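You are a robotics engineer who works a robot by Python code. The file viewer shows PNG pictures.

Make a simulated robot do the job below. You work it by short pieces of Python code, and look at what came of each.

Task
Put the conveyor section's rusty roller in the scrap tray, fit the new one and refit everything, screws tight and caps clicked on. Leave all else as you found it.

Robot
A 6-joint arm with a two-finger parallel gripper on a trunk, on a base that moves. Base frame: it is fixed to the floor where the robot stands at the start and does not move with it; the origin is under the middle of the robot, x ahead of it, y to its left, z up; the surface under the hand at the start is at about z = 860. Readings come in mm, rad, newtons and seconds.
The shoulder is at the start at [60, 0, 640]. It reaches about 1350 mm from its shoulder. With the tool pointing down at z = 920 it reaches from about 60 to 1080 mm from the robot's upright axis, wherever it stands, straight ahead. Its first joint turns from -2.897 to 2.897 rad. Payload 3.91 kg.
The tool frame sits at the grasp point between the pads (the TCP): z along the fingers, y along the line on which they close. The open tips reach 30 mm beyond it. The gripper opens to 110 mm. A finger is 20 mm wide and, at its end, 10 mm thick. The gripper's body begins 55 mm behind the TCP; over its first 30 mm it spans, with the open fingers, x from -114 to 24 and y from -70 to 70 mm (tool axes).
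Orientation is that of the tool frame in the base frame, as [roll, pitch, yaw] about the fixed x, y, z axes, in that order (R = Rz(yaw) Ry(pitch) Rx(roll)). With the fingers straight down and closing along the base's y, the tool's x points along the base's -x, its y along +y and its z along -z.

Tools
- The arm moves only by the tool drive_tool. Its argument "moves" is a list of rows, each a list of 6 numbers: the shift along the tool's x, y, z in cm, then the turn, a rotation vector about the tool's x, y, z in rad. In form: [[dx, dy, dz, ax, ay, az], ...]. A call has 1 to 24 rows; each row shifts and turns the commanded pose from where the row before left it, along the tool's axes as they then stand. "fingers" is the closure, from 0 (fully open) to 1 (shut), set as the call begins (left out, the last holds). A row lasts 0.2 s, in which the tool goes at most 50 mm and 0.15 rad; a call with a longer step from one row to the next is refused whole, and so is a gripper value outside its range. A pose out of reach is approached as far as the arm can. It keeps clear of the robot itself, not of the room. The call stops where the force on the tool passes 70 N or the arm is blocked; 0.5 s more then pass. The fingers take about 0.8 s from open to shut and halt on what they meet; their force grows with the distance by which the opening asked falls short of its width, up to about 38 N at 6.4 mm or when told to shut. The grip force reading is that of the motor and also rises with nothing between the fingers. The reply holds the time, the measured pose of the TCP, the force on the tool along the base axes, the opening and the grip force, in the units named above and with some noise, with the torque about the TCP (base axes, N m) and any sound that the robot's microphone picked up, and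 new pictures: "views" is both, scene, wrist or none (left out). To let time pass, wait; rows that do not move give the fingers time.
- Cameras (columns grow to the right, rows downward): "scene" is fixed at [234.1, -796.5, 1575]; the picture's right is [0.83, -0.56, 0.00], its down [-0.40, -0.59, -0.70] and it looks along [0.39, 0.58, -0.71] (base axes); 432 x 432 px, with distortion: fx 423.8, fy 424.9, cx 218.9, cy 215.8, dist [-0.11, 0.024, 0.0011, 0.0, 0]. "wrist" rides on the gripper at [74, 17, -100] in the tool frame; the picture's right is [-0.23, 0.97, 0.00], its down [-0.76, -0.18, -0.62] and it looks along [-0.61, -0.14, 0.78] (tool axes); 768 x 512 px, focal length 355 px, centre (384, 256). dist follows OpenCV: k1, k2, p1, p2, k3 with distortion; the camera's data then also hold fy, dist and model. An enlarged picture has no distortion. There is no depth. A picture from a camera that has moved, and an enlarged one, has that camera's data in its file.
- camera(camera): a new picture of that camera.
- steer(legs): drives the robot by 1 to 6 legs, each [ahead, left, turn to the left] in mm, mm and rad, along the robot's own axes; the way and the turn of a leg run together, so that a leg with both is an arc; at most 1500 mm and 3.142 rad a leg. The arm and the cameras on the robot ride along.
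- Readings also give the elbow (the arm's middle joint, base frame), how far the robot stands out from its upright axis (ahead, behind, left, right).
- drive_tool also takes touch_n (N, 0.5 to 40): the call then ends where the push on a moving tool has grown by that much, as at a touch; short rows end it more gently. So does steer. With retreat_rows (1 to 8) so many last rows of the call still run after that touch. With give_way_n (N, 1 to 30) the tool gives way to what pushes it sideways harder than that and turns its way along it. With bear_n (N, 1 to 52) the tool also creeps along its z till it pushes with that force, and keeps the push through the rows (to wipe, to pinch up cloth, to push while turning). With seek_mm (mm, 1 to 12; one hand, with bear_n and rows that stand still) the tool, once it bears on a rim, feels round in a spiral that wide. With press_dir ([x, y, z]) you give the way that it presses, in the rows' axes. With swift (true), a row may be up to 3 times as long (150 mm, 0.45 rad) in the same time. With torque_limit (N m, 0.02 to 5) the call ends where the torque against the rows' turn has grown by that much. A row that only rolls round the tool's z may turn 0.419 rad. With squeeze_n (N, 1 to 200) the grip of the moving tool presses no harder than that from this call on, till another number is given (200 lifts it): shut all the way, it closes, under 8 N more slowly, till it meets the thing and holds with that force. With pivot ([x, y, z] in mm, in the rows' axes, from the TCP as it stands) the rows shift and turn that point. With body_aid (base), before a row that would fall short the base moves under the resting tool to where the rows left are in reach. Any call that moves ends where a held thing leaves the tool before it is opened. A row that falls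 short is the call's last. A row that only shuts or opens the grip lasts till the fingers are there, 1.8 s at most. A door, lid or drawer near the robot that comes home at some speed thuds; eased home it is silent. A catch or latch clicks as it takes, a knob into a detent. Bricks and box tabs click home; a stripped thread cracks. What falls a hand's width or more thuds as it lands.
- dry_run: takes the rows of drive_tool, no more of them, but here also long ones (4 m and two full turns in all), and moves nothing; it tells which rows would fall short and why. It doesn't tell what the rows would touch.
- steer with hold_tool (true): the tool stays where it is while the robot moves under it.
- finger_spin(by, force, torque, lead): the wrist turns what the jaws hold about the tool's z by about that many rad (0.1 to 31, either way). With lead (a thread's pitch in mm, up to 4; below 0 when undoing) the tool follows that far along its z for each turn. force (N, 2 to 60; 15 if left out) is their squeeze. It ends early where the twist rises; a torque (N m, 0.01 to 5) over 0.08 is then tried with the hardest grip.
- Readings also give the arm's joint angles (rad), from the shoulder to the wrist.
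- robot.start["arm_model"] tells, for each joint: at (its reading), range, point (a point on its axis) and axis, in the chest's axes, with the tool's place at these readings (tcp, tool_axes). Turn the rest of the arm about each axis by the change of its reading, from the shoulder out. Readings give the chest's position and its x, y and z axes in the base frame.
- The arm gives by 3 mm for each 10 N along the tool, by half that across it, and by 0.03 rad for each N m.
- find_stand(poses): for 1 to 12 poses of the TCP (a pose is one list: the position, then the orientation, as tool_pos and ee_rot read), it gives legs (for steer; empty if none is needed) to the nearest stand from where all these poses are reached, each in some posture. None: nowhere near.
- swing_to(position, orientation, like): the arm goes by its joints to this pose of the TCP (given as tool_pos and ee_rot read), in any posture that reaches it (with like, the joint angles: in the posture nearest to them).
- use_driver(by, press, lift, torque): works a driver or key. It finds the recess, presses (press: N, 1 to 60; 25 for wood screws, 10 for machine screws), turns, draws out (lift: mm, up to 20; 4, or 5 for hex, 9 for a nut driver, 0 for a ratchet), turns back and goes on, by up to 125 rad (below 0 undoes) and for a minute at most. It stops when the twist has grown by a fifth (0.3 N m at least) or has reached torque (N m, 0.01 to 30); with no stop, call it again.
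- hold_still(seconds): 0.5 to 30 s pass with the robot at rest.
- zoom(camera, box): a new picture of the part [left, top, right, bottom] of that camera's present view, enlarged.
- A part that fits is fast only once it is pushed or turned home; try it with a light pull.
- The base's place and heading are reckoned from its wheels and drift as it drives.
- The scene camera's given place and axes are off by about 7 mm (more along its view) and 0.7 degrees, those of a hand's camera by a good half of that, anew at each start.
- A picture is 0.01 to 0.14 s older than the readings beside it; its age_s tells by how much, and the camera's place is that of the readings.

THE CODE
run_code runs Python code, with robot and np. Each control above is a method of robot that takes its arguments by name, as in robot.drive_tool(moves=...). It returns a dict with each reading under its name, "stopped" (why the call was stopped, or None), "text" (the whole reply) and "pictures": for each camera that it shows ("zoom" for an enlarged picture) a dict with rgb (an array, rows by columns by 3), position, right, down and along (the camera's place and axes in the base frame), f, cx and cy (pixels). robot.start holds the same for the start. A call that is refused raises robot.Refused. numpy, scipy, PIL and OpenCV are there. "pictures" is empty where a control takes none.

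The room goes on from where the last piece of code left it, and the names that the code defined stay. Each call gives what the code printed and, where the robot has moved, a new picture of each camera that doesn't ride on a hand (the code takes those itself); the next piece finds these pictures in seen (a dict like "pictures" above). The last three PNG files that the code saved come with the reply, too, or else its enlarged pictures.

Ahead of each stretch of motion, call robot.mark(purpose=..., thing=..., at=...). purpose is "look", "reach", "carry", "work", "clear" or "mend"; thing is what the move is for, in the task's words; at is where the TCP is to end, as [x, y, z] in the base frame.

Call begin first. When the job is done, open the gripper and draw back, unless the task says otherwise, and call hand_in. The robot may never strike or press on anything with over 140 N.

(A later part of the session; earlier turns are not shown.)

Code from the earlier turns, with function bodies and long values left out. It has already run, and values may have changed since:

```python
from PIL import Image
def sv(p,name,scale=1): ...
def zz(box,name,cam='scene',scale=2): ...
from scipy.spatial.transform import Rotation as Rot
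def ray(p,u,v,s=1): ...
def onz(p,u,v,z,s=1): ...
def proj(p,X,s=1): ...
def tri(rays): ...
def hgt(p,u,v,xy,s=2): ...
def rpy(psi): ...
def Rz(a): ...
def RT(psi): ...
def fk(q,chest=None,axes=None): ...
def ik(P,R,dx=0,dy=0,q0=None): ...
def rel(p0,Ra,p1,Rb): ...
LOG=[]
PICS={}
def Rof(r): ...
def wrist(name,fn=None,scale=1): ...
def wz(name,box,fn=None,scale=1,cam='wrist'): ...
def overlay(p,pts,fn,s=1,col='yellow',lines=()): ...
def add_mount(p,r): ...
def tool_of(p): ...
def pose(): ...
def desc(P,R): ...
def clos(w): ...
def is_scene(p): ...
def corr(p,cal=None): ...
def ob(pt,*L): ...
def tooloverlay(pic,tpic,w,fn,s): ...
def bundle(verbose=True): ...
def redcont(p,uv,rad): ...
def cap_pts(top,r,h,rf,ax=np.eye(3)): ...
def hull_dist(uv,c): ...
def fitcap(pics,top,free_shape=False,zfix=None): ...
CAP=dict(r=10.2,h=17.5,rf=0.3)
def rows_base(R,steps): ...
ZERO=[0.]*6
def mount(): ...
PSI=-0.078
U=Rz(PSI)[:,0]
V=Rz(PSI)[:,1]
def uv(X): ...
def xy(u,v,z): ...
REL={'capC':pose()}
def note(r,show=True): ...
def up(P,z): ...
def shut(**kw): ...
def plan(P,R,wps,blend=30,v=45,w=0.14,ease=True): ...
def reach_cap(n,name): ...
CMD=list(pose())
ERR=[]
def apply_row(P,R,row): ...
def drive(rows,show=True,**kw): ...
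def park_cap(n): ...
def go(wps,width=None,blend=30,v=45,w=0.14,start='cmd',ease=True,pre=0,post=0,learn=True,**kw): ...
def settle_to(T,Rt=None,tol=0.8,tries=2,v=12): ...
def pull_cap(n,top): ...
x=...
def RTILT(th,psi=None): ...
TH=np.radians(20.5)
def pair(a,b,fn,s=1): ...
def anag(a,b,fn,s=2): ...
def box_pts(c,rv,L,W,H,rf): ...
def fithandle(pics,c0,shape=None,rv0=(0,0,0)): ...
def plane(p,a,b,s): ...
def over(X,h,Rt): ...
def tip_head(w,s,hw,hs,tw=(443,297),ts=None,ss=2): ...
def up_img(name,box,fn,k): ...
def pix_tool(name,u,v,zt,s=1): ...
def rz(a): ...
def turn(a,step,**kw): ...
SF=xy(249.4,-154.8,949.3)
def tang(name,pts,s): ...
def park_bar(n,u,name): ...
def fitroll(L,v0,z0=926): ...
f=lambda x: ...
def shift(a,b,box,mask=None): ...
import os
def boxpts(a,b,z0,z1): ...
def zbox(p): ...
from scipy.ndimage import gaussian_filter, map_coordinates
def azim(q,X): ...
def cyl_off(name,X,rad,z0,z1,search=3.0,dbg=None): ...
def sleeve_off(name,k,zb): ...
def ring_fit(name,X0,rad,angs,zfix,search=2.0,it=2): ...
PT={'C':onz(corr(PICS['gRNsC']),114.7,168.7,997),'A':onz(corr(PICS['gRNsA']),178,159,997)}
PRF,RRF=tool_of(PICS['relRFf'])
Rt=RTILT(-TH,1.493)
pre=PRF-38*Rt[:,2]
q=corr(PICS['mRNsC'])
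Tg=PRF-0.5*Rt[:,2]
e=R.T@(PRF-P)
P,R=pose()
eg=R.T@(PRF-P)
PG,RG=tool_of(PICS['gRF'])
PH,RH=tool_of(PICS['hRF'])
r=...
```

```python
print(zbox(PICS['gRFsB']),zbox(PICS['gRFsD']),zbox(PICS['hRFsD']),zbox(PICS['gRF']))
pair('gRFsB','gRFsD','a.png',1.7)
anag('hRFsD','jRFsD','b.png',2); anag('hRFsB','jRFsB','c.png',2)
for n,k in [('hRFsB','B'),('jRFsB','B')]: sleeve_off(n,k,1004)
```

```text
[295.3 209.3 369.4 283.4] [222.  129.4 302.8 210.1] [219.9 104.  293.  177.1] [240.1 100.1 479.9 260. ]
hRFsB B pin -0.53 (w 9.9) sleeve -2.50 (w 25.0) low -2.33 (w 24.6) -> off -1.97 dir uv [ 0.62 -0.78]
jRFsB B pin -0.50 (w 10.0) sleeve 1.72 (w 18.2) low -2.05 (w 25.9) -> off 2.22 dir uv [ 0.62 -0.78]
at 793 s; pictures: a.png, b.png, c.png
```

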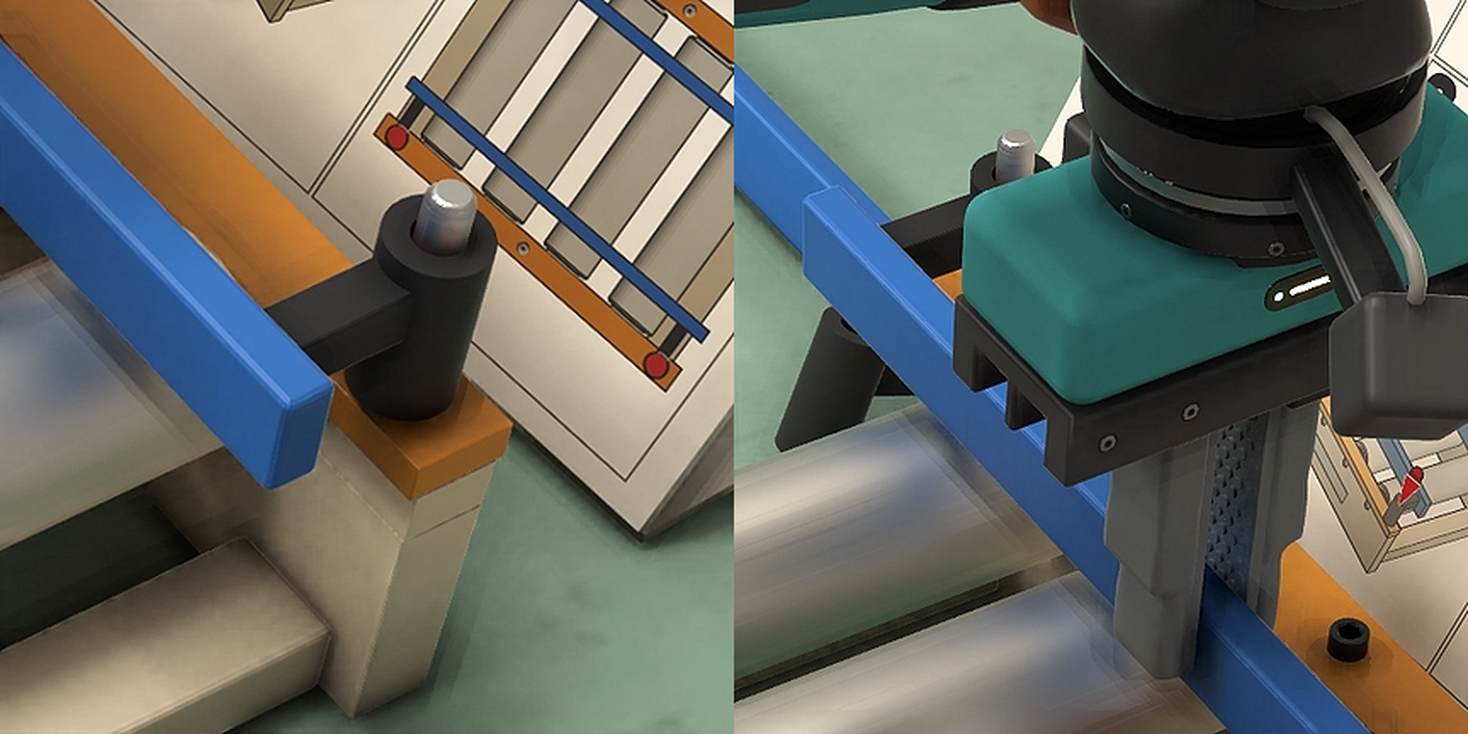

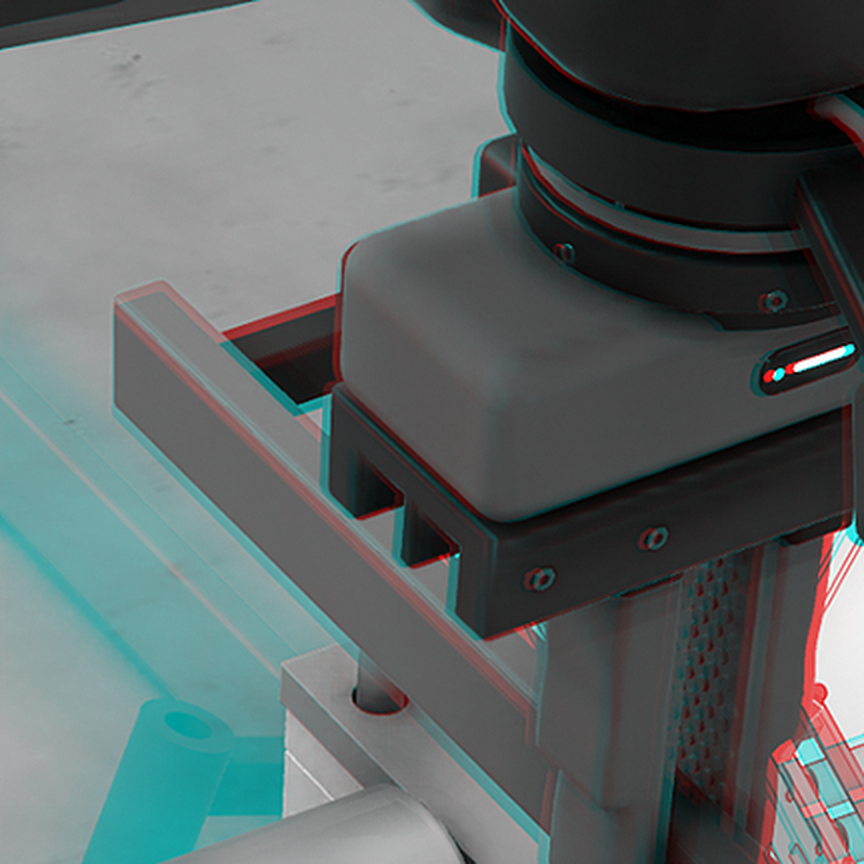

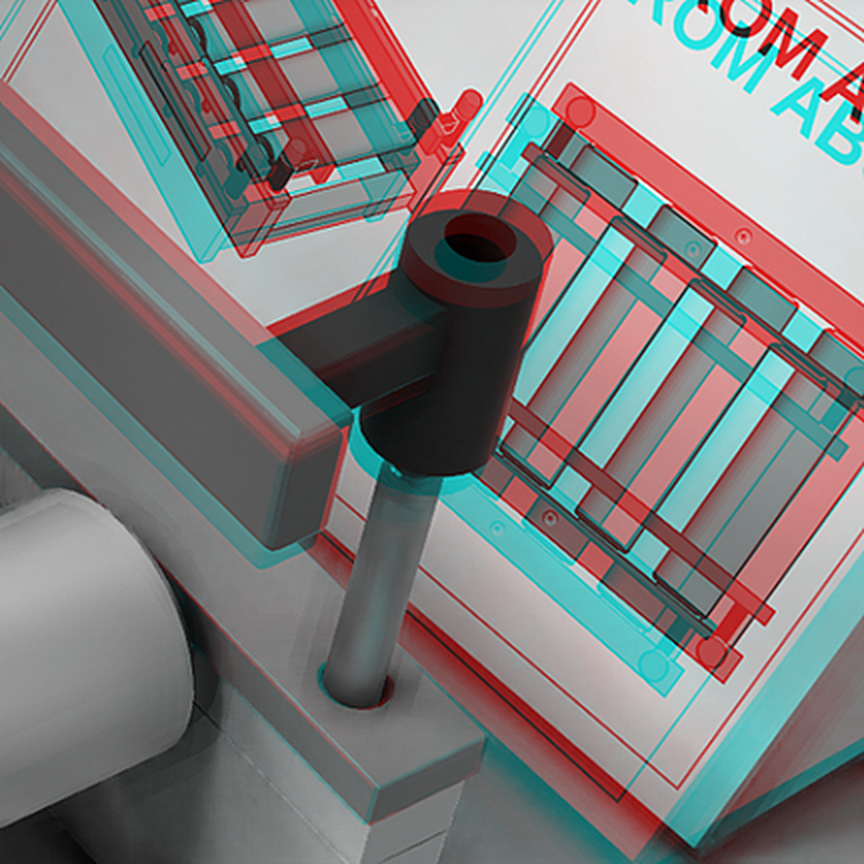

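```python
full=np.radians(np.arange(0,360,15))
for n in ['gRF','hRF','jRF']:
    P,R=tool_of(PICS[n]); X,res=ring_fit(n,SF,4.9,full,948.7,3.0,3); print(n,'screw',uv(X),round(res,2),'screw - TCP (uv)',uv(X)-uv(P),'tool',R.T@(X-P))
PT['B']=onz(corr(PICS['gRFsB']),449/1.7-0.3,193/1.7-0.3,997); print('pin B',uv(PT['B']))
aB=np.radians(np.arange(-40,81,8))
X,res=ring_fit('gRFsB',PT['B'],11,aB,943,3); print('seated',uv(X)-uv(PT['B']),res)
for n,z in [('hRFsB',1002.6),('jRFsB',1003),('jRFsB',1005)]:
    X,res=ring_fit(n,PT['B'],11,aB,z,4,3); print(n,z,uv(X)-uv(PT['B']),res)
up_img('gRFsD',(20,90,120,190),'t.png',7); a=np.asarray(Image.open('t.png')); up_img('jRFsD',(40,125,140,225),'t.png',7); b=np.asarray(Image.open('t.png')); os.remove('t.png')
Image.fromarray(np.hstack([a,b])).save('a.png')
```

```text
gRF screw [ 249.92 -154.83  948.7 ] 0.1 screw - TCP (uv) [ 46.93  -1.11 -49.13] tool [  1.11 -46.84  49.22]
hRF screw [ 249.58 -155.59  948.7 ] 0.07 screw - TCP (uv) [  48.4    -0.53 -108.73] tool [  0.6  -48.56 108.66]
jRF screw [ 247.16 -156.51  948.7 ] 0.1 screw - TCP (uv) [  46.98    1.02 -109.01] tool [ -1.01 -46.73 109.11]
pin B [ 247.83 -309.39  997.  ]
seated [  0.79  -0.12 -54.  ] 0.08262520935113812
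hRFsB 1002.6 [-0.87 -1.17  5.6 ] 0.050379554171521373
jRFsB 1003 [3.   0.96 6.  ] 0.09760399329689706
jRFsB 1005 [ 1.42 -0.28  8.  ] 0.0902415029051562
at 793 s; pictures: a.png
```

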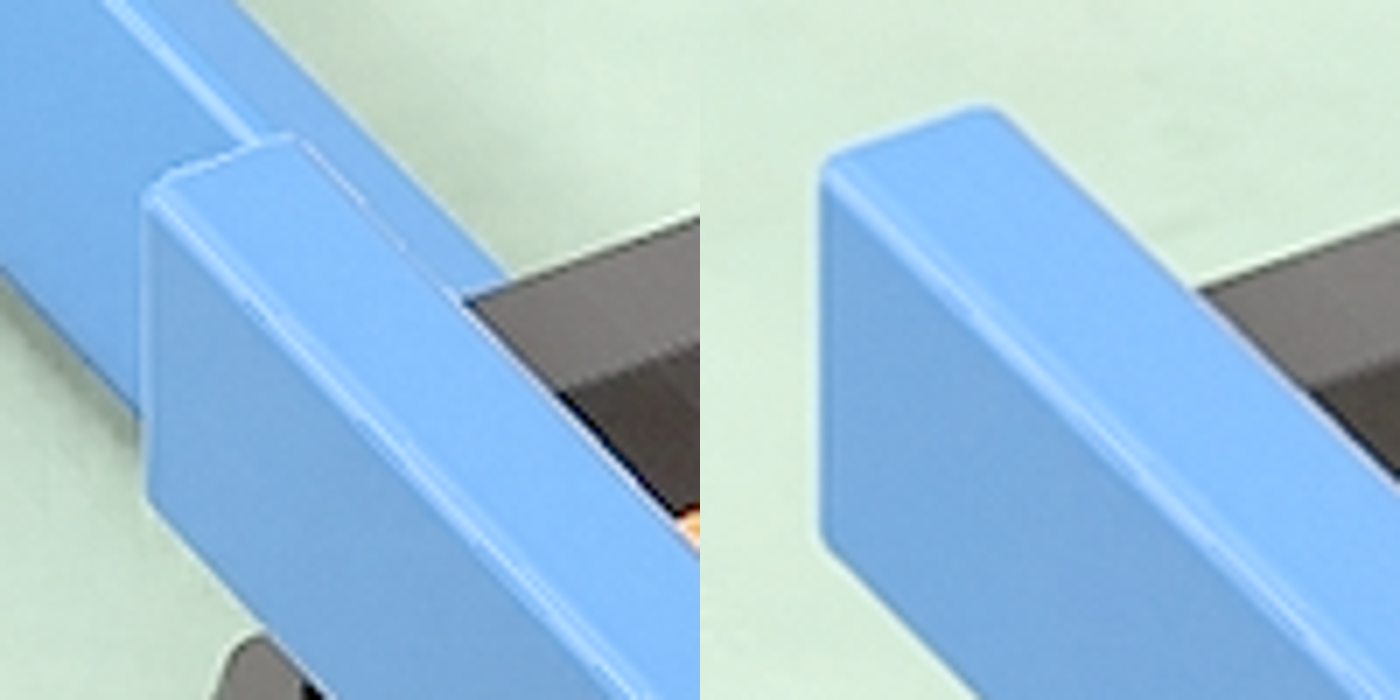

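```python
a=onz(corr(PICS['gRFsD']),20+147/7-.5,90+495/7-.5,968); b=onz(corr(PICS['jRFsD']),40+123/7-.5,125+535/7-.5,968+61.5); print('D end',uv(b)-uv(a))
rows=rows_base(CMD[1],[[0,0,-2.5]]*3+[[0,0,-2]]*6); rows[0][5]=0.003
r=drive(rows,touch_n=5)
P,R=pose(); print(desc(P,R),uv(P))
wz('kRFsB',[305,190,377,262],None,cam='scene'); wz('kRFsD',[220,105,292,177],None,cam='scene'); pair('kRFsB','kRFsD','a.png',1.7)
wz('kRF',[240,100,480,260],None)
X,res=ring_fit('kRF',SF,4.9,full,948.7,3.0,3); print('screw - TCP (uv)',uv(X)-uv(P),res)
X,res=ring_fit('kRFsB',PT['B'],11,aB,P[2]-53,4,3); print(uv(X)-uv(PT['B']),res)
```

```text
D end [-1.86 -1.76 61.5 ]
t 794.8 pos [678.1, -304.8, 1049.4] rot [-3.137, 0.0, -1.654] F [-0.1, 0.4, -1.8] T [0.05, 0.03, 0.02] w 11.2 g 37.9 STOP
   > stopped in row 6: the force on the tool changed by as much as was asked; the commanded pose now lies on the row's line, as far along as the tool got
    meas-cmd [-1.26 -0.47 -0.   -0.79 -1.88 -2.09]
P [677.73, -305.45, 1048.58] psi 1.4884 zaxis [0.0021, -0.001, -1.0] [ 200.8  -157.28 1048.58]
screw - TCP (uv) [ 47.21   1.08 -99.88] 0.0956322610765837
[ 0.36 -0.63 -1.42] 0.043963083567436896
at 795 s; pictures: scene, a.png
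```

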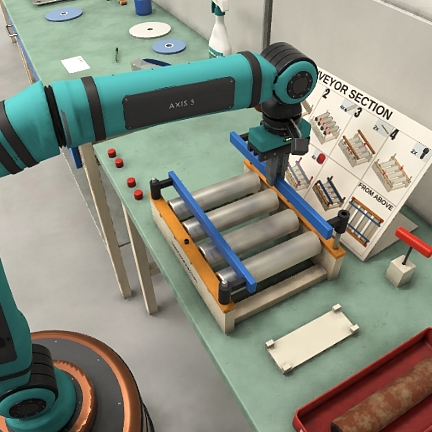

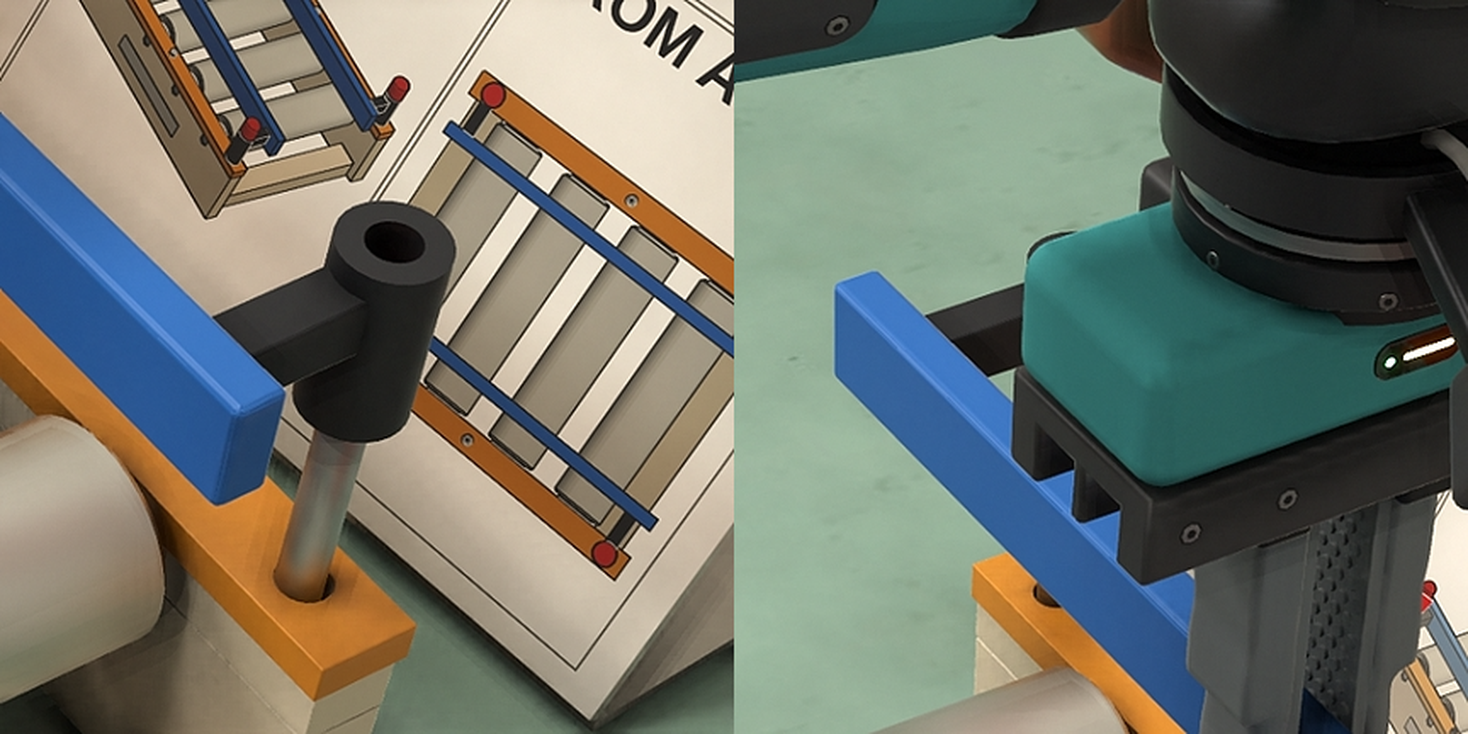

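```python
r=drive(rows_base(CMD[1],[[0,0,-1.5]]*2+[[0,0,-3]]*2+[[0,0,-5]]*7+[[0,0,-2.5]]*6),touch_n=8)
P,R=pose(); print(desc(P,R),uv(P))
wz('mRFsB',[295,210,367,282],None,cam='scene'); wz('mRFsD',[222,130,302,210],None,cam='scene')
anag('gRFsB','mRFsB','a.png',1.7); anag('gRFsD','mRFsD','b.png',1.7)
```

```text
t 798.8 pos [679.9, -304.3, 994.4] rot [-3.133, 0.002, -1.654] F [2.4, 2.4, -1.4] T [-0.23, 0.04, -0.21] w 11.2 g 38.4 STOP
   > stopped in row 17: the force on the tool changed by as much as was asked; the commanded pose now lies on the row's line, as far along as the tool got
    meas-cmd [-0.11  0.41  0.    1.76 -7.1  -1.07]
P [678.88, -304.57, 995.68] psi 1.4894 zaxis [0.0074, 0.0015, -1.0] [ 201.87 -156.32  995.68]
at 799 s; pictures: scene, a.png, b.png
```

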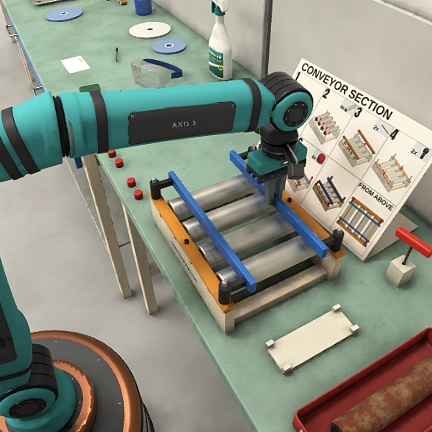

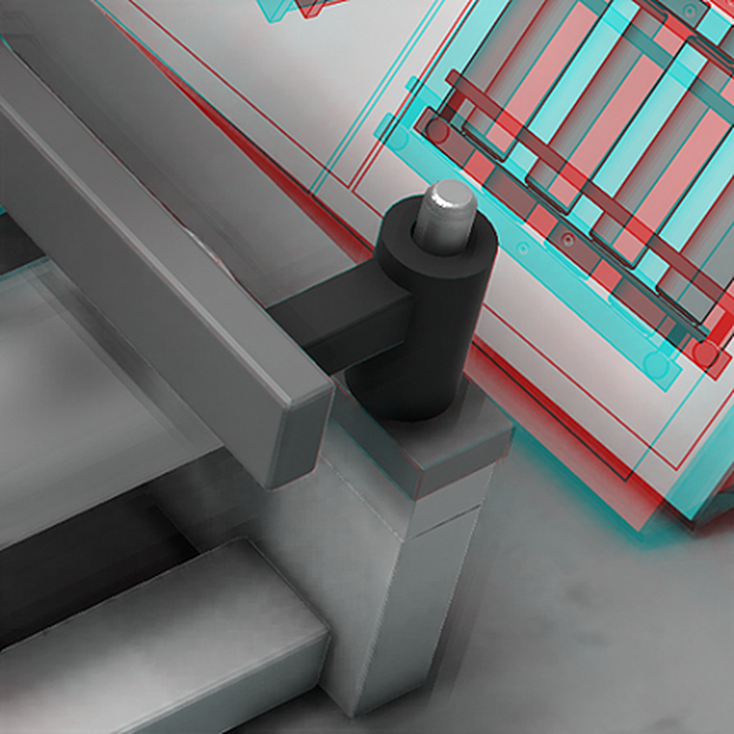

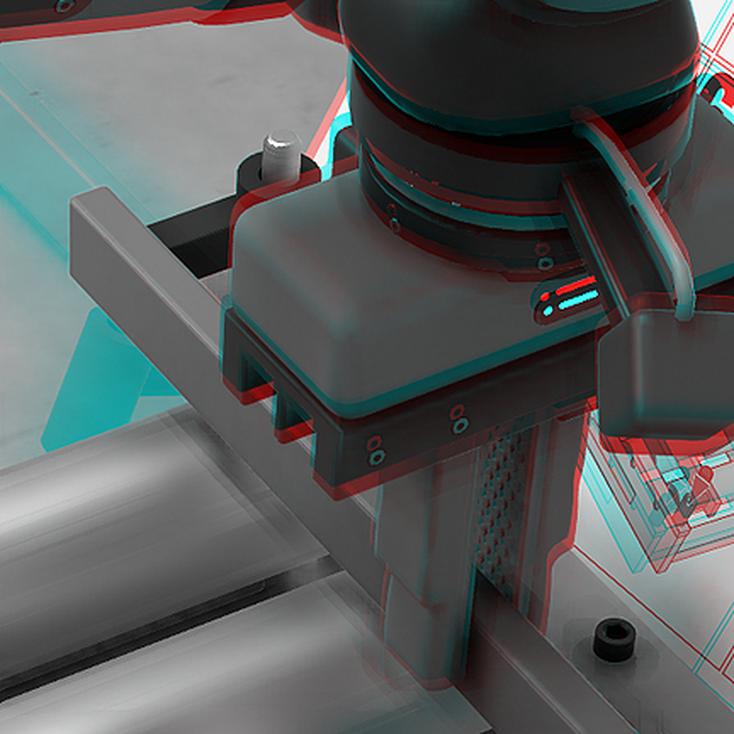

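```python
P,R=pose()
robot.mark(purpose='clear',thing='far guide rail',at=(P+[0,0,60]).tolist())
r=drive([ZERO],fingers=clos(40))
CMD[0],CMD[1]=pose(); RC=RT(PSI)
print({k:uv(v) for k,v in REL.items() if k.startswith('cap')}, CAP)
cp=up(REL['capC'],893.5)
robot.mark(purpose='reach',thing='red cap for post C',at=cp.tolist())
r=go([(P+[0,0,35],RT(1.49),25),(P+[0,0,62]-15*U+15*V,RT(1.4)),(xy(10,95,1060),RT(0.1)),(up(cp,1000),RC),(up(cp,922),RC)],width=46,blend=25,w=0.15)
wz('aC',[300,110,492,238],'a.png',1)
wz('aCs',[115,160,165,210],'b.png',1,cam='scene')
x=fitcap(['aC'],up(cp,876.5),zfix=876.5); P,R=pose(); print('cap - TCP',uv(x)-uv(P))
```

```text
t 799.9 pos [679.8, -304.3, 994.1] rot [-3.135, 0.004, -1.654] F [-0.2, -0.9, -0.1] T [0.01, 0.01, 0.01] w 40.5 g 0.2 
   > mean force: [1.08, 0.7, -0.27]
    meas-cmd [-0.12  0.35 -0.29  2.24 -5.91 -1.27]
Traceback (most recent call last):
  File "code153", line 5, in <module>
    print({k:uv(v) for k,v in REL.items() if k.startswith('cap')}, CAP)
             ~~^^^
  File "code20", line 4, in uv
    def uv(X): X=np.array(X,float); return np.array([(X-O)@U,(X-O)@V,X[2]])
                 ~~~~~~~~^^^^^^^^^
ValueError: setting an array element with a sequence. The requested array has an inhomogeneous shape after 2 dimensions. The detected shape was (2, 3) + inhomogeneous part.
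at 800 s; pictures: scene
```

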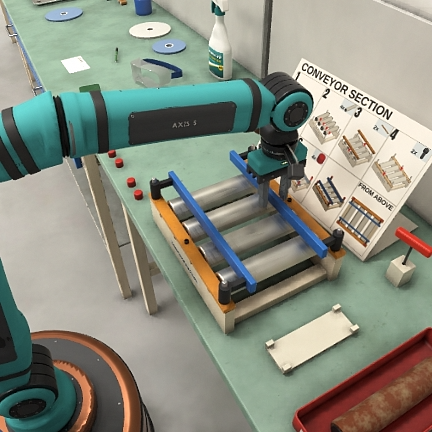

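```python
print({k:uv(v[0]) for k,v in REL.items() if k.startswith('cap')}, CAP)
P,R=pose()
cp=up(REL['capC'][0],893.5)
robot.mark(purpose='reach',thing='red cap for post C',at=cp.tolist())
r=go([(P+[0,0,35],RT(1.49),25),(P+[0,0,62]-15*U+15*V,RT(1.4)),(xy(10,95,1060),RT(0.1)),(up(cp,1000),RC),(up(cp,922),RC)],width=46,blend=25,w=0.15)
wz('aC',[300,110,492,238],'a.png',1)
wz('aCs',[115,160,165,210],'b.png',1,cam='scene')
x=fitcap(['aC'],up(cp,876.5),zfix=876.5); P,R=pose(); print('cap - TCP',uv(x)-uv(P))
```

```text
{'capC': array([-11.26, 110.34, 894.6 ]), 'capD': array([ -9.07, 163.78, 893.03]), 'capB': array([-11.18, 258.96, 895.15]), 'capA': array([-13.97, 312.79, 892.72])} {'r': 10.2, 'h': 17.5, 'rf': 0.3}
t 804.2 pos [487.4, -21.5, 918.6] rot [-3.133, 0.003, 3.067] F [-0.4, 0.1, -0.3] T [-0.02, -0.01, 0.0] w 46.1 g 0.0 
    meas-cmd [ 1.16  0.51 -2.63 -6.95 -2.96  3.9 ]
  rows 17 P [488.33, -21.61, 919.37] psi -0.0741 zaxis [0.003, -0.0069, -1.0] uv [-10.14 110.94 919.37]
['aC'] [486.42 -22.44 876.5 ] med res 0.351
cap - TCP [ -1.84  -0.98 -42.87]
at 804 s; pictures: scene, a.png, b.png
```

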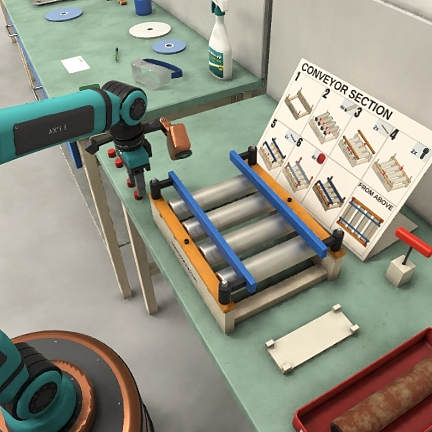

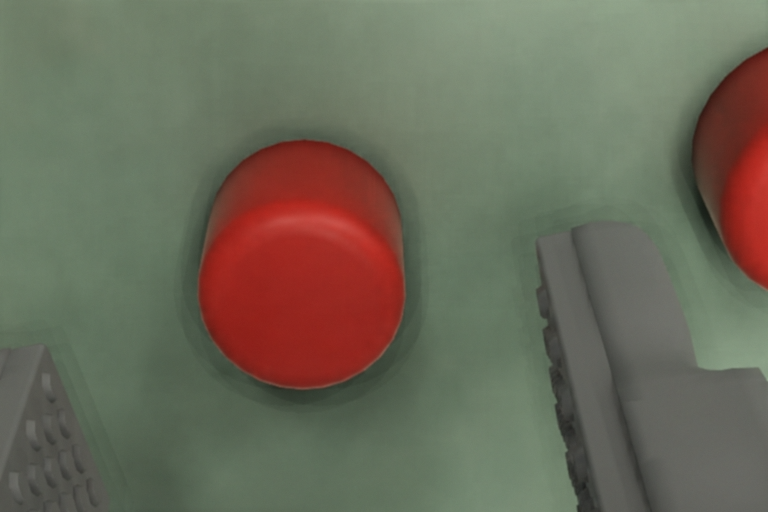

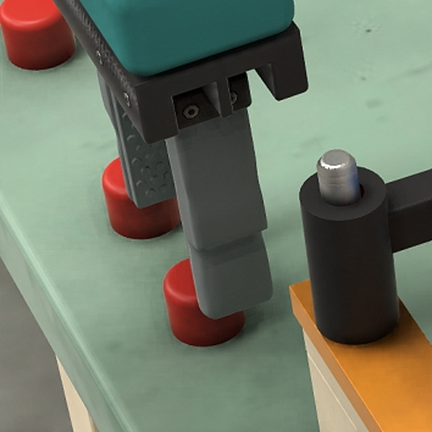

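```python
def grab_cap(x,name):
    P,R=pose(); d=x-P
    dz=894.3-P[2]-0.3*ERR[-1][2]*-1 if False else 894.3-P[2]
    r=drive(rows_base(CMD[1],[[d[0]*0.45,d[1]*0.45,dz*0.42],[d[0]*0.35,d[1]*0.35,dz*0.38],[0,0,dz*0.2]]))
    r=drive([ZERO],fingers=1.0)
    P,R=pose(); print(desc(P,R),uv(P),'w',r['gripper_width'])
    wz(name,[300,130,492,258],'a.png',1)
    x2=fitcap([name],x,zfix=876.5); c=R.T@(x2-P); print('cap top in tool',c)
    return c
CT=grab_cap(x,'bC')
```

```text
t 805.3 pos [486.0, -22.9, 893.0] rot [-3.133, 0.003, 3.067] F [0.1, 0.4, 0.3] T [-0.05, 0.01, -0.01] w 46.1 g 0.0 
    meas-cmd [ 0.19 -0.96 -0.91 -4.94 -0.57  3.76]
t 806.0 pos [485.8, -23.3, 893.0] rot [-3.134, 0.0, 3.061] F [0.0, 0.0, 0.8] T [-0.01, 0.0, 0.0] w 21.1 g 38.4 
   > mean force: [0.23, -0.21, 0.0]
    meas-cmd [ 0.41 -0.96 -1.53 -5.88 -1.36 -3.2 ]
P [486.46, -23.57, 894.48] psi -0.0807 zaxis [0.0017, -0.0067, -1.0] [-11.86 108.84 894.48] w 21.1
['bC'] [485.6  -23.97 876.5 ] med res 0.228
cap top in tool [ 0.86 -0.35 17.98]
at 806 s; pictures: scene, a.png
```

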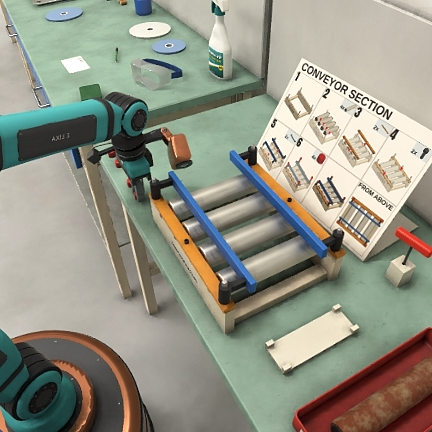

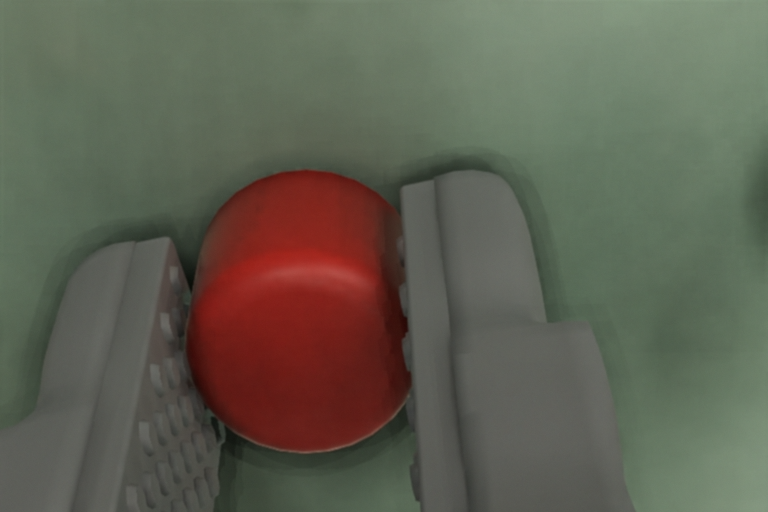

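```python
def hover_cap(k,CT,via=[]):
    T=np.array(POST[k],float); T[2]=997+5+17.5; T=T-RC@CT
    robot.mark(purpose='carry',thing='red cap onto post '+k,at=(T+[0,0,-17]).tolist())
    P,R=pose()
    return go([(up(CMD[0],P[2]+40),RC,30),(up(CMD[0],1056),RC)]+via+[(up(T,1056),RC),(T,RC,9)],blend=35)
POST={'C':xy(-0.1,0.2,997),'D':xy(250,0,997),'B':xy(249.4,-309.6,997),'A':xy(-0.5,-309,997)}
r=hover_cap('C',CT)
wz('hcC',[300,110,492,238],'a.png',1.5)
wz('hcCs',[125,145,185,205],'b.png',2,cam='scene')
```

```text
t 808.2 pos [492.8, -133.3, 1037.4] rot [-3.136, 0.001, 3.063] F [0.2, 0.0, -1.3] T [0.05, 0.0, 0.0] w 21.1 g 38.1 
    meas-cmd [ 2.29 -0.98 -0.48 -3.46  1.15 -1.99]
  rows 10 P [492.89, -133.49, 1037.0] psi -0.0800 zaxis [-0.0012, -0.0035, -1.0] uv [   3.12   -0.24 1037.  ]
at 808 s; pictures: scene, a.png, b.png
```

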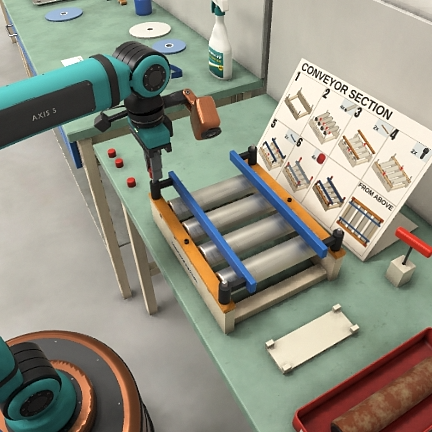

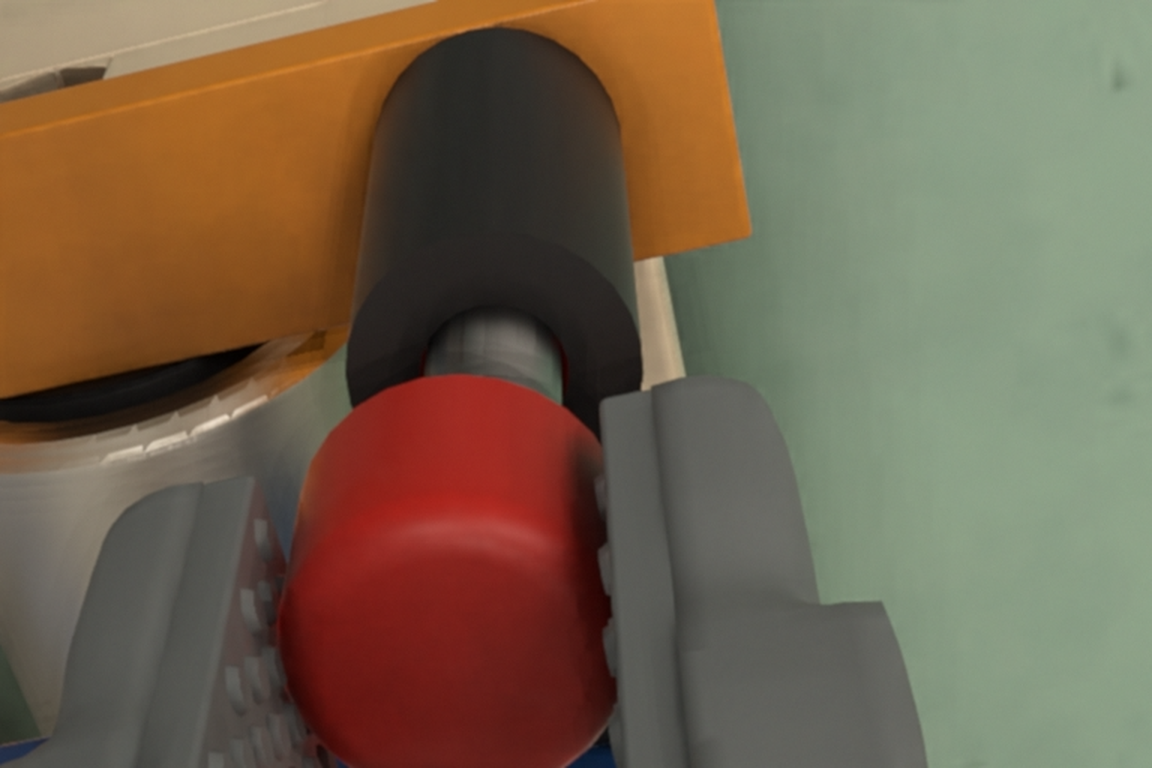

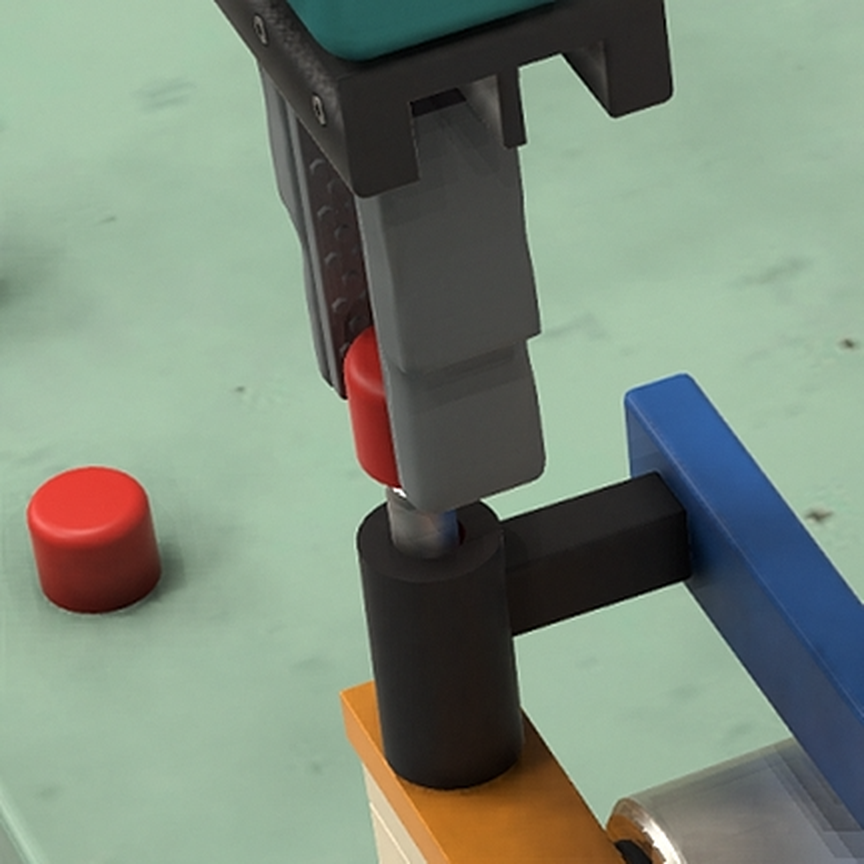

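```python
def edge_off(name,X,rad,z0,z1,sg,search=4.0,red=False):
    q=corr(PICS[name]); im=gaussian_filter(q['rgb'].astype(float),(0.7,0.7,0))
    h=np.array(X,float)-q['position']; h[2]=0; h/=np.linalg.norm(h); rt=np.array([h[1],-h[0],0])
    ss=np.arange(-search,search,0.05); prof=np.zeros(len(ss))
    for z in np.linspace(z0,z1,15):
        px=np.array(proj(q,np.array([[X[0],X[1],z]])+np.outer(sg*rad+ss,rt)))
        v=np.stack([map_coordinates(im[...,c],[px[:,1],px[:,0]],order=1) for c in range(3)],1)
        if red: g=np.clip(-sg*np.gradient(v[:,0]-v[:,1]),0,None)
        else: g=np.linalg.norm(np.gradient(v,axis=0),axis=1)
        prof+=g
    return ss[np.argmax(gaussian_filter(prof,2))],rt
def cap_offset(k,w,s,CT,side=-1):
    P,R=tool_of(PICS[w]); top=P+R@CT; fr=np.radians(np.arange(-80,81,8))
    Xs,r1=ring_fit(w,POST[k],11,fr,943,4,3)
    Xt,r2=ring_fit(w,Xs,11,np.radians([-100,-90,-80,-70,-60,-50,50,60,70,80,90,100]),984.5,2,2)
    Xp,r3=ring_fit(w,Xt,5.1,np.radians(np.arange(-60,61,10)),984.5,1.5,2)
    Xc,r4=ring_fit(w,top,10.2,np.radians(np.arange(-60,61,8)),top[2]-17.5,2,2)
    print('sleeve foot',uv(Xs),'sleeve top',uv(Xt),'pin foot',uv(Xp),'cap foot',uv(Xc),np.round([r1,r2,r3,r4],2))
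    print('cap-sleevefoot',(uv(Xc)-uv(Xs))[:2],'cap-sleevetop',(uv(Xc)-uv(Xt))[:2],'cap-pin',(uv(Xc)-uv(Xp))[:2])
    if s:
        c,rt=edge_off(s,POST[k],10.2,top[2]-15,top[2]-4,side,5,True); sl,_=edge_off(s,POST[k],11,955,980,side,3)
        print('scene: cap edge',round(c,2),'sleeve edge',round(sl,2),'cap - sleeve',round(c-sl,2),'along',np.round([rt@U,rt@V],2))
    return Xc-Xp,Xc-Xs
o=cap_offset('C','hcC','hcCs',CT)
# check of the cap's radius on a parked cap
print(edge_off('hcCs',REL['capD'][0],10.2,862,873,-1,4,True)[0],edge_off('hcCs',REL['capD'][0],10.2,862,873,1,4,True)[0])
print('pin vs sleeve',edge_off('hcCs',POST['C'],5,988,994,-1,2)[0],edge_off('hcCs',POST['C'],11,955,980,-1,3)[0],edge_off('hcCs',POST['C'],11,950,962,1,3)[0])
```

```text
sleeve foot [ -0.96   1.89 943.  ] sleeve top [ -2.71   2.63 984.5 ] pin foot [ -0.98   3.49 984.5 ] cap foot [   1.83   -0.29 1001.52] [0.01 0.46 0.16 0.12]
cap-sleevefoot [ 2.8  -2.18] cap-sleevetop [ 4.55 -2.91] cap-pin [ 2.81 -3.78]
scene: cap edge 1.25 sleeve edge -0.4 cap - sleeve 1.65 along [ 0.95 -0.3 ]
-3.400000000000002 -2.050000000000007
pin vs sleeve -0.6499999999999988 -0.40000000000000924 -0.9500000000000073
at 808 s; pictures: none, as the robot has not moved
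```

```python
c=-1.8*U+2.1*V
r=drive(rows_base(CMD[1],[c+[0,0,-2]]))
P,R=pose(); print(desc(P,R),uv(P))
wz('hcC2',[300,110,492,238],'a.png',1.5)
wz('hcC2s',[125,145,185,205],'b.png',2,cam='scene')
def cap_offset(k,w,s,CT,side=-1):
    P,R=tool_of(PICS[w]); top=P+R@CT; fr=np.radians(np.arange(-80,81,8))
    Xs,r1=ring_fit(w,POST[k],10.8,fr,943,5,3)
    l,rt=edge_off(w,Xs,10.8,960,983,-1,2); rr,_=edge_off(w,Xs,10.8,960,983,1,2); Xs2=Xs+rt*(l+rr)/2
    Xc,r4=ring_fit(w,top,10.9,np.radians(np.arange(-75,61,5)),top[2]-17.5,2.5,3)
    d=Xc-Xs2; lat=d@rt
    print('sleeve foot',uv(Xs),'upper edges',round(l,2),round(rr,2),'cap foot',uv(Xc),'in tool',R.T@(Xc-P),np.round([r1,r4],2),'cap-sleeve uv',np.round([d@U,d@V],2),'lateral',round(lat,2))
    A=[rt[:2],0.35*np.array([-rt[1],rt[0]])]; b=[lat,0.35*(d[:2]@np.array([-rt[1],rt[0]]))]
    if s:
        c,rs=edge_off(s,POST[k],10.87,top[2]-15,top[2]-4,side,5,True); sl,_=edge_off(s,POST[k],10.73,955,980,side,3)
        print('scene: cap edge',round(c,2),'sleeve edge',round(sl,2),'cap - sleeve',round(c-sl,2),'along',np.round([rs@U,rs@V],2))
        A.append(rs[:2]); b.append(c-sl)
    x=np.linalg.lstsq(np.array(A),np.array(b),rcond=None)[0]; x=np.r_[x,0]; print('offset uv',np.round([x@U,x@V],2))
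    return x
o=cap_offset('C','hcC','hcCs',CT); o=cap_offset('C','hcC2','hcC2s',CT)
```

```text
t 809.1 pos [490.3, -132.8, 1035.2] rot [-3.136, 0.001, 3.063] F [0.1, -0.7, 0.1] T [-0.03, -0.01, 0.01] w 21.1 g 38.0 
    meas-cmd [ 0.66 -1.53  0.63 -1.97 -1.38 -1.32]
P [490.44, -132.15, 1035.94] psi -0.0796 zaxis [0.0012, -0.0024, -1.0] [   0.57    0.9  1035.94]
sleeve foot [ -1.2    1.96 943.  ] upper edges -0.4 -0.45 cap foot [   2.6    -0.51 1001.52] in tool [ 0.49 -0.14 35.48] [0.05 0.05] cap-sleeve uv [ 3.69 -2.88] lateral 1.75
scene: cap edge 1.9 sleeve edge -0.7 cap - sleeve 2.6 along [ 0.95 -0.3 ]
offset uv [ 2.17 -2.44]
sleeve foot [ -1.26   0.64 943.  ] upper edges -0.45 -0.35 cap foot [   0.09    0.63 1000.46] in tool [ 0.53 -0.19 35.48] [0.05 0.05] cap-sleeve uv [ 1.23 -0.39] lateral 0.01
scene: cap edge -0.5 sleeve edge -0.7 cap - sleeve 0.2 along [ 0.95 -0.3 ]
offset uv [ 0.3 -0.1]
at 809 s; pictures: scene, a.png, b.png
```

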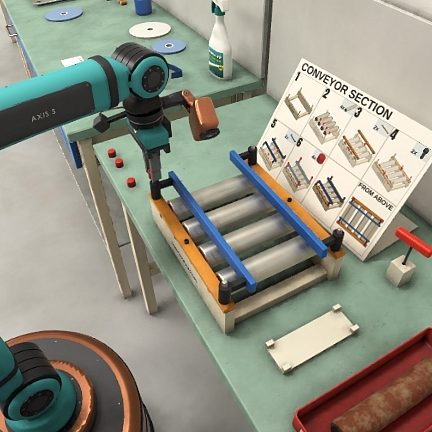

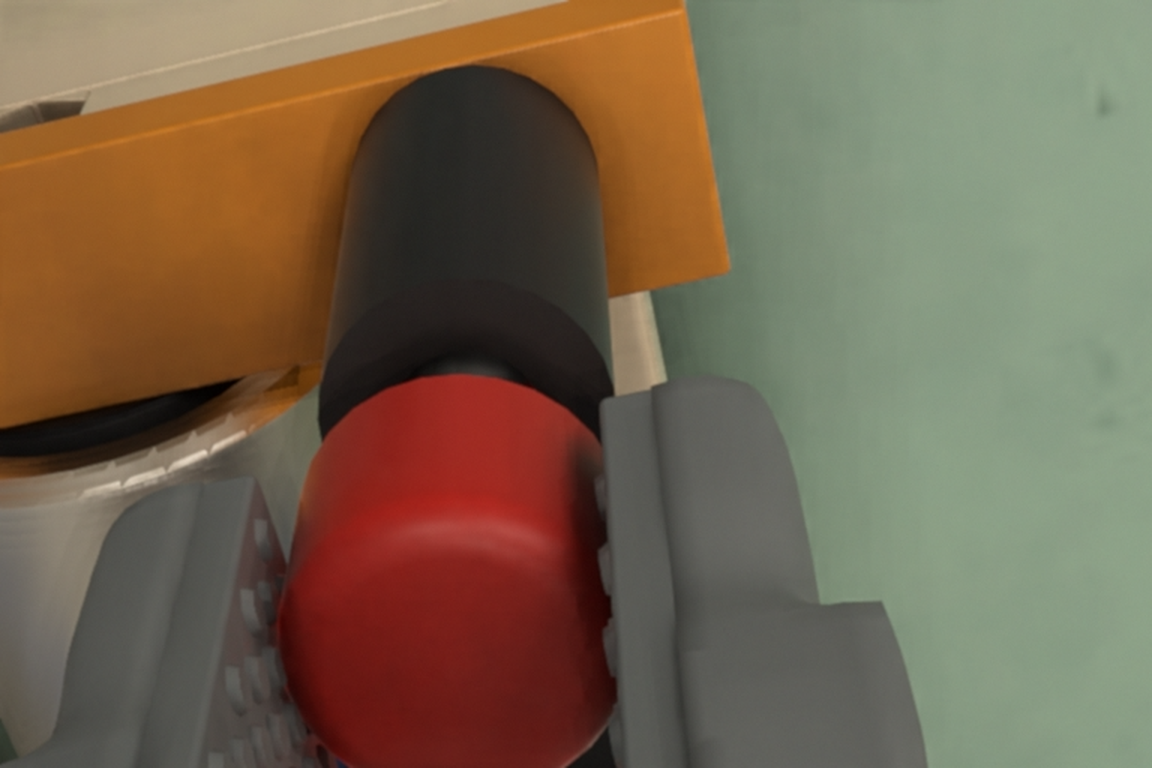

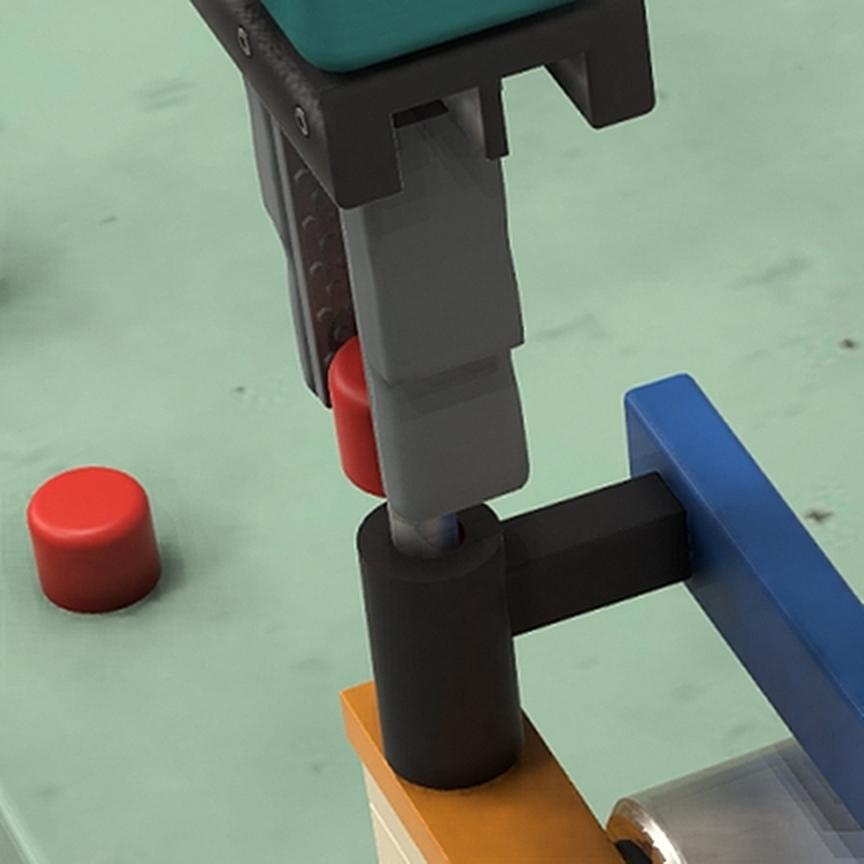

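```python
robot.mark(purpose='work',thing='press red cap home on post C',at=up(P,1020).tolist())
r=drive(rows_base(CMD[1],[[0,0,-3]]*4+[[0,0,-2]]*6),touch_n=22)
P,R=pose(); print(desc(P,R),uv(P))
wz('pcC',[300,130,492,258],'a.png',1)
wz('pcCs',[135,150,207,222],None,cam='scene'); anag('ZC','pcCs','b.png',2)
```

```text
t 811.3 pos [490.2, -132.3, 1020.4] rot [-3.137, 0.005, 3.062] F [3.4, 1.3, 20.1] T [-0.02, 0.0, -0.02] w 21.1 g 38.5 
   > heard: snap
    meas-cmd [ 0.69 -0.8   9.61 -4.93 -5.59 -0.91]
P [490.47, -131.41, 1020.92] psi -0.0791 zaxis [0.0054, -0.0053, -1.0] [   0.54    1.63 1020.92]
at 811 s; pictures: scene, a.png, b.png
```

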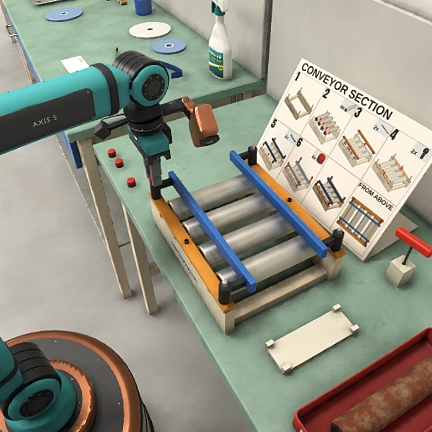

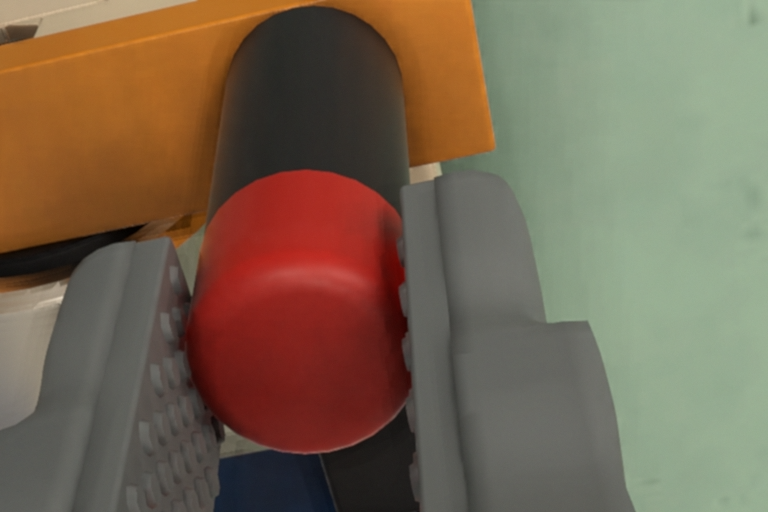

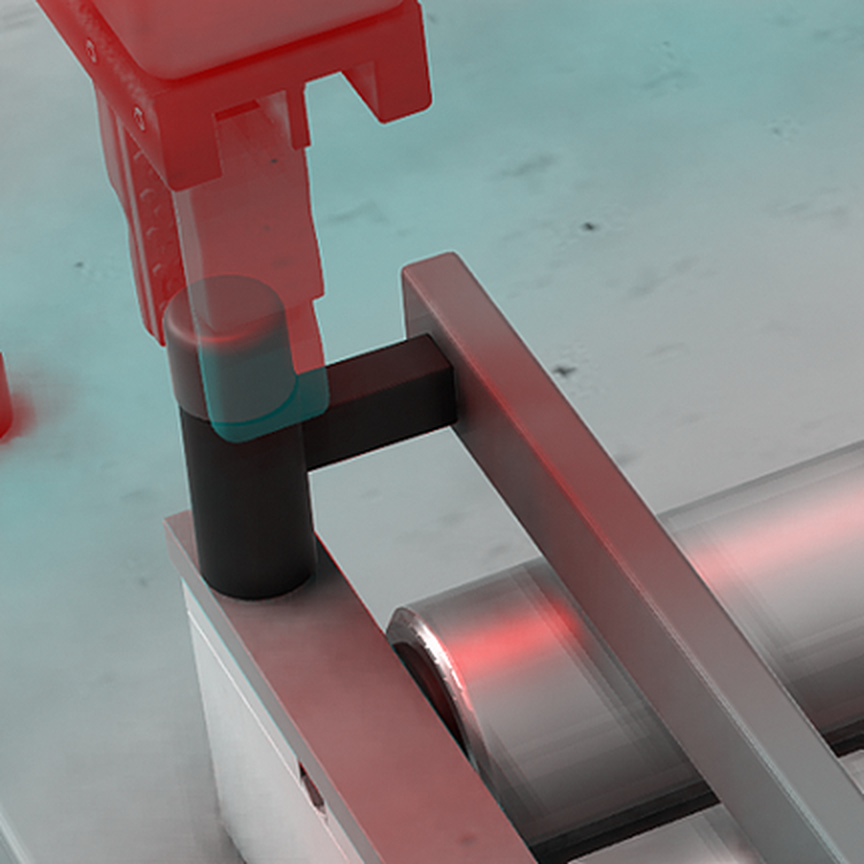

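```python
for l in LOG[:40]:
    if 'heard' in l['text'] or abs(l['ft_force'][2])>3: print(l['clock'],l['tool_pos'],l['ft_force'],[x for x in l['text'].split('\n') if 'heard' in x],l['stopped'])
r=drive(rows_base(CMD[1],[[0,0,5],[0,0,4.6]])+[ZERO]*3)
```

```text
6.4 [488.0, -131.6, 1021.9] [-1.9, 1.3, 5.3] [] None
8.5 [491.9, -132.1, 1047.7] [-0.2, -0.8, -0.5] ['heard: pop'] None
19.4 [740.2, -152.4, 1048.3] [0.4, 1.0, -0.6] ['heard: pop'] None
32.4 [712.9, -460.2, 1046.8] [-0.1, 0.2, -0.5] ['heard: pop'] None
48.5 [464.9, -441.5, 1045.6] [0.1, -0.3, 0.3] ['heard: pop'] None
t 812.4 pos [490.2, -132.2, 1020.4] rot [-3.137, 0.005, 3.062] F [5.4, -1.1, -2.1] T [-0.01, -0.19, 0.01] w 21.1 g 38.3 
   > mean force: [4.39, -1.3, -2.15]
    meas-cmd [ 0.76 -0.8   0.   -5.8  -5.27 -1.12]
at 812 s; pictures: scene
```

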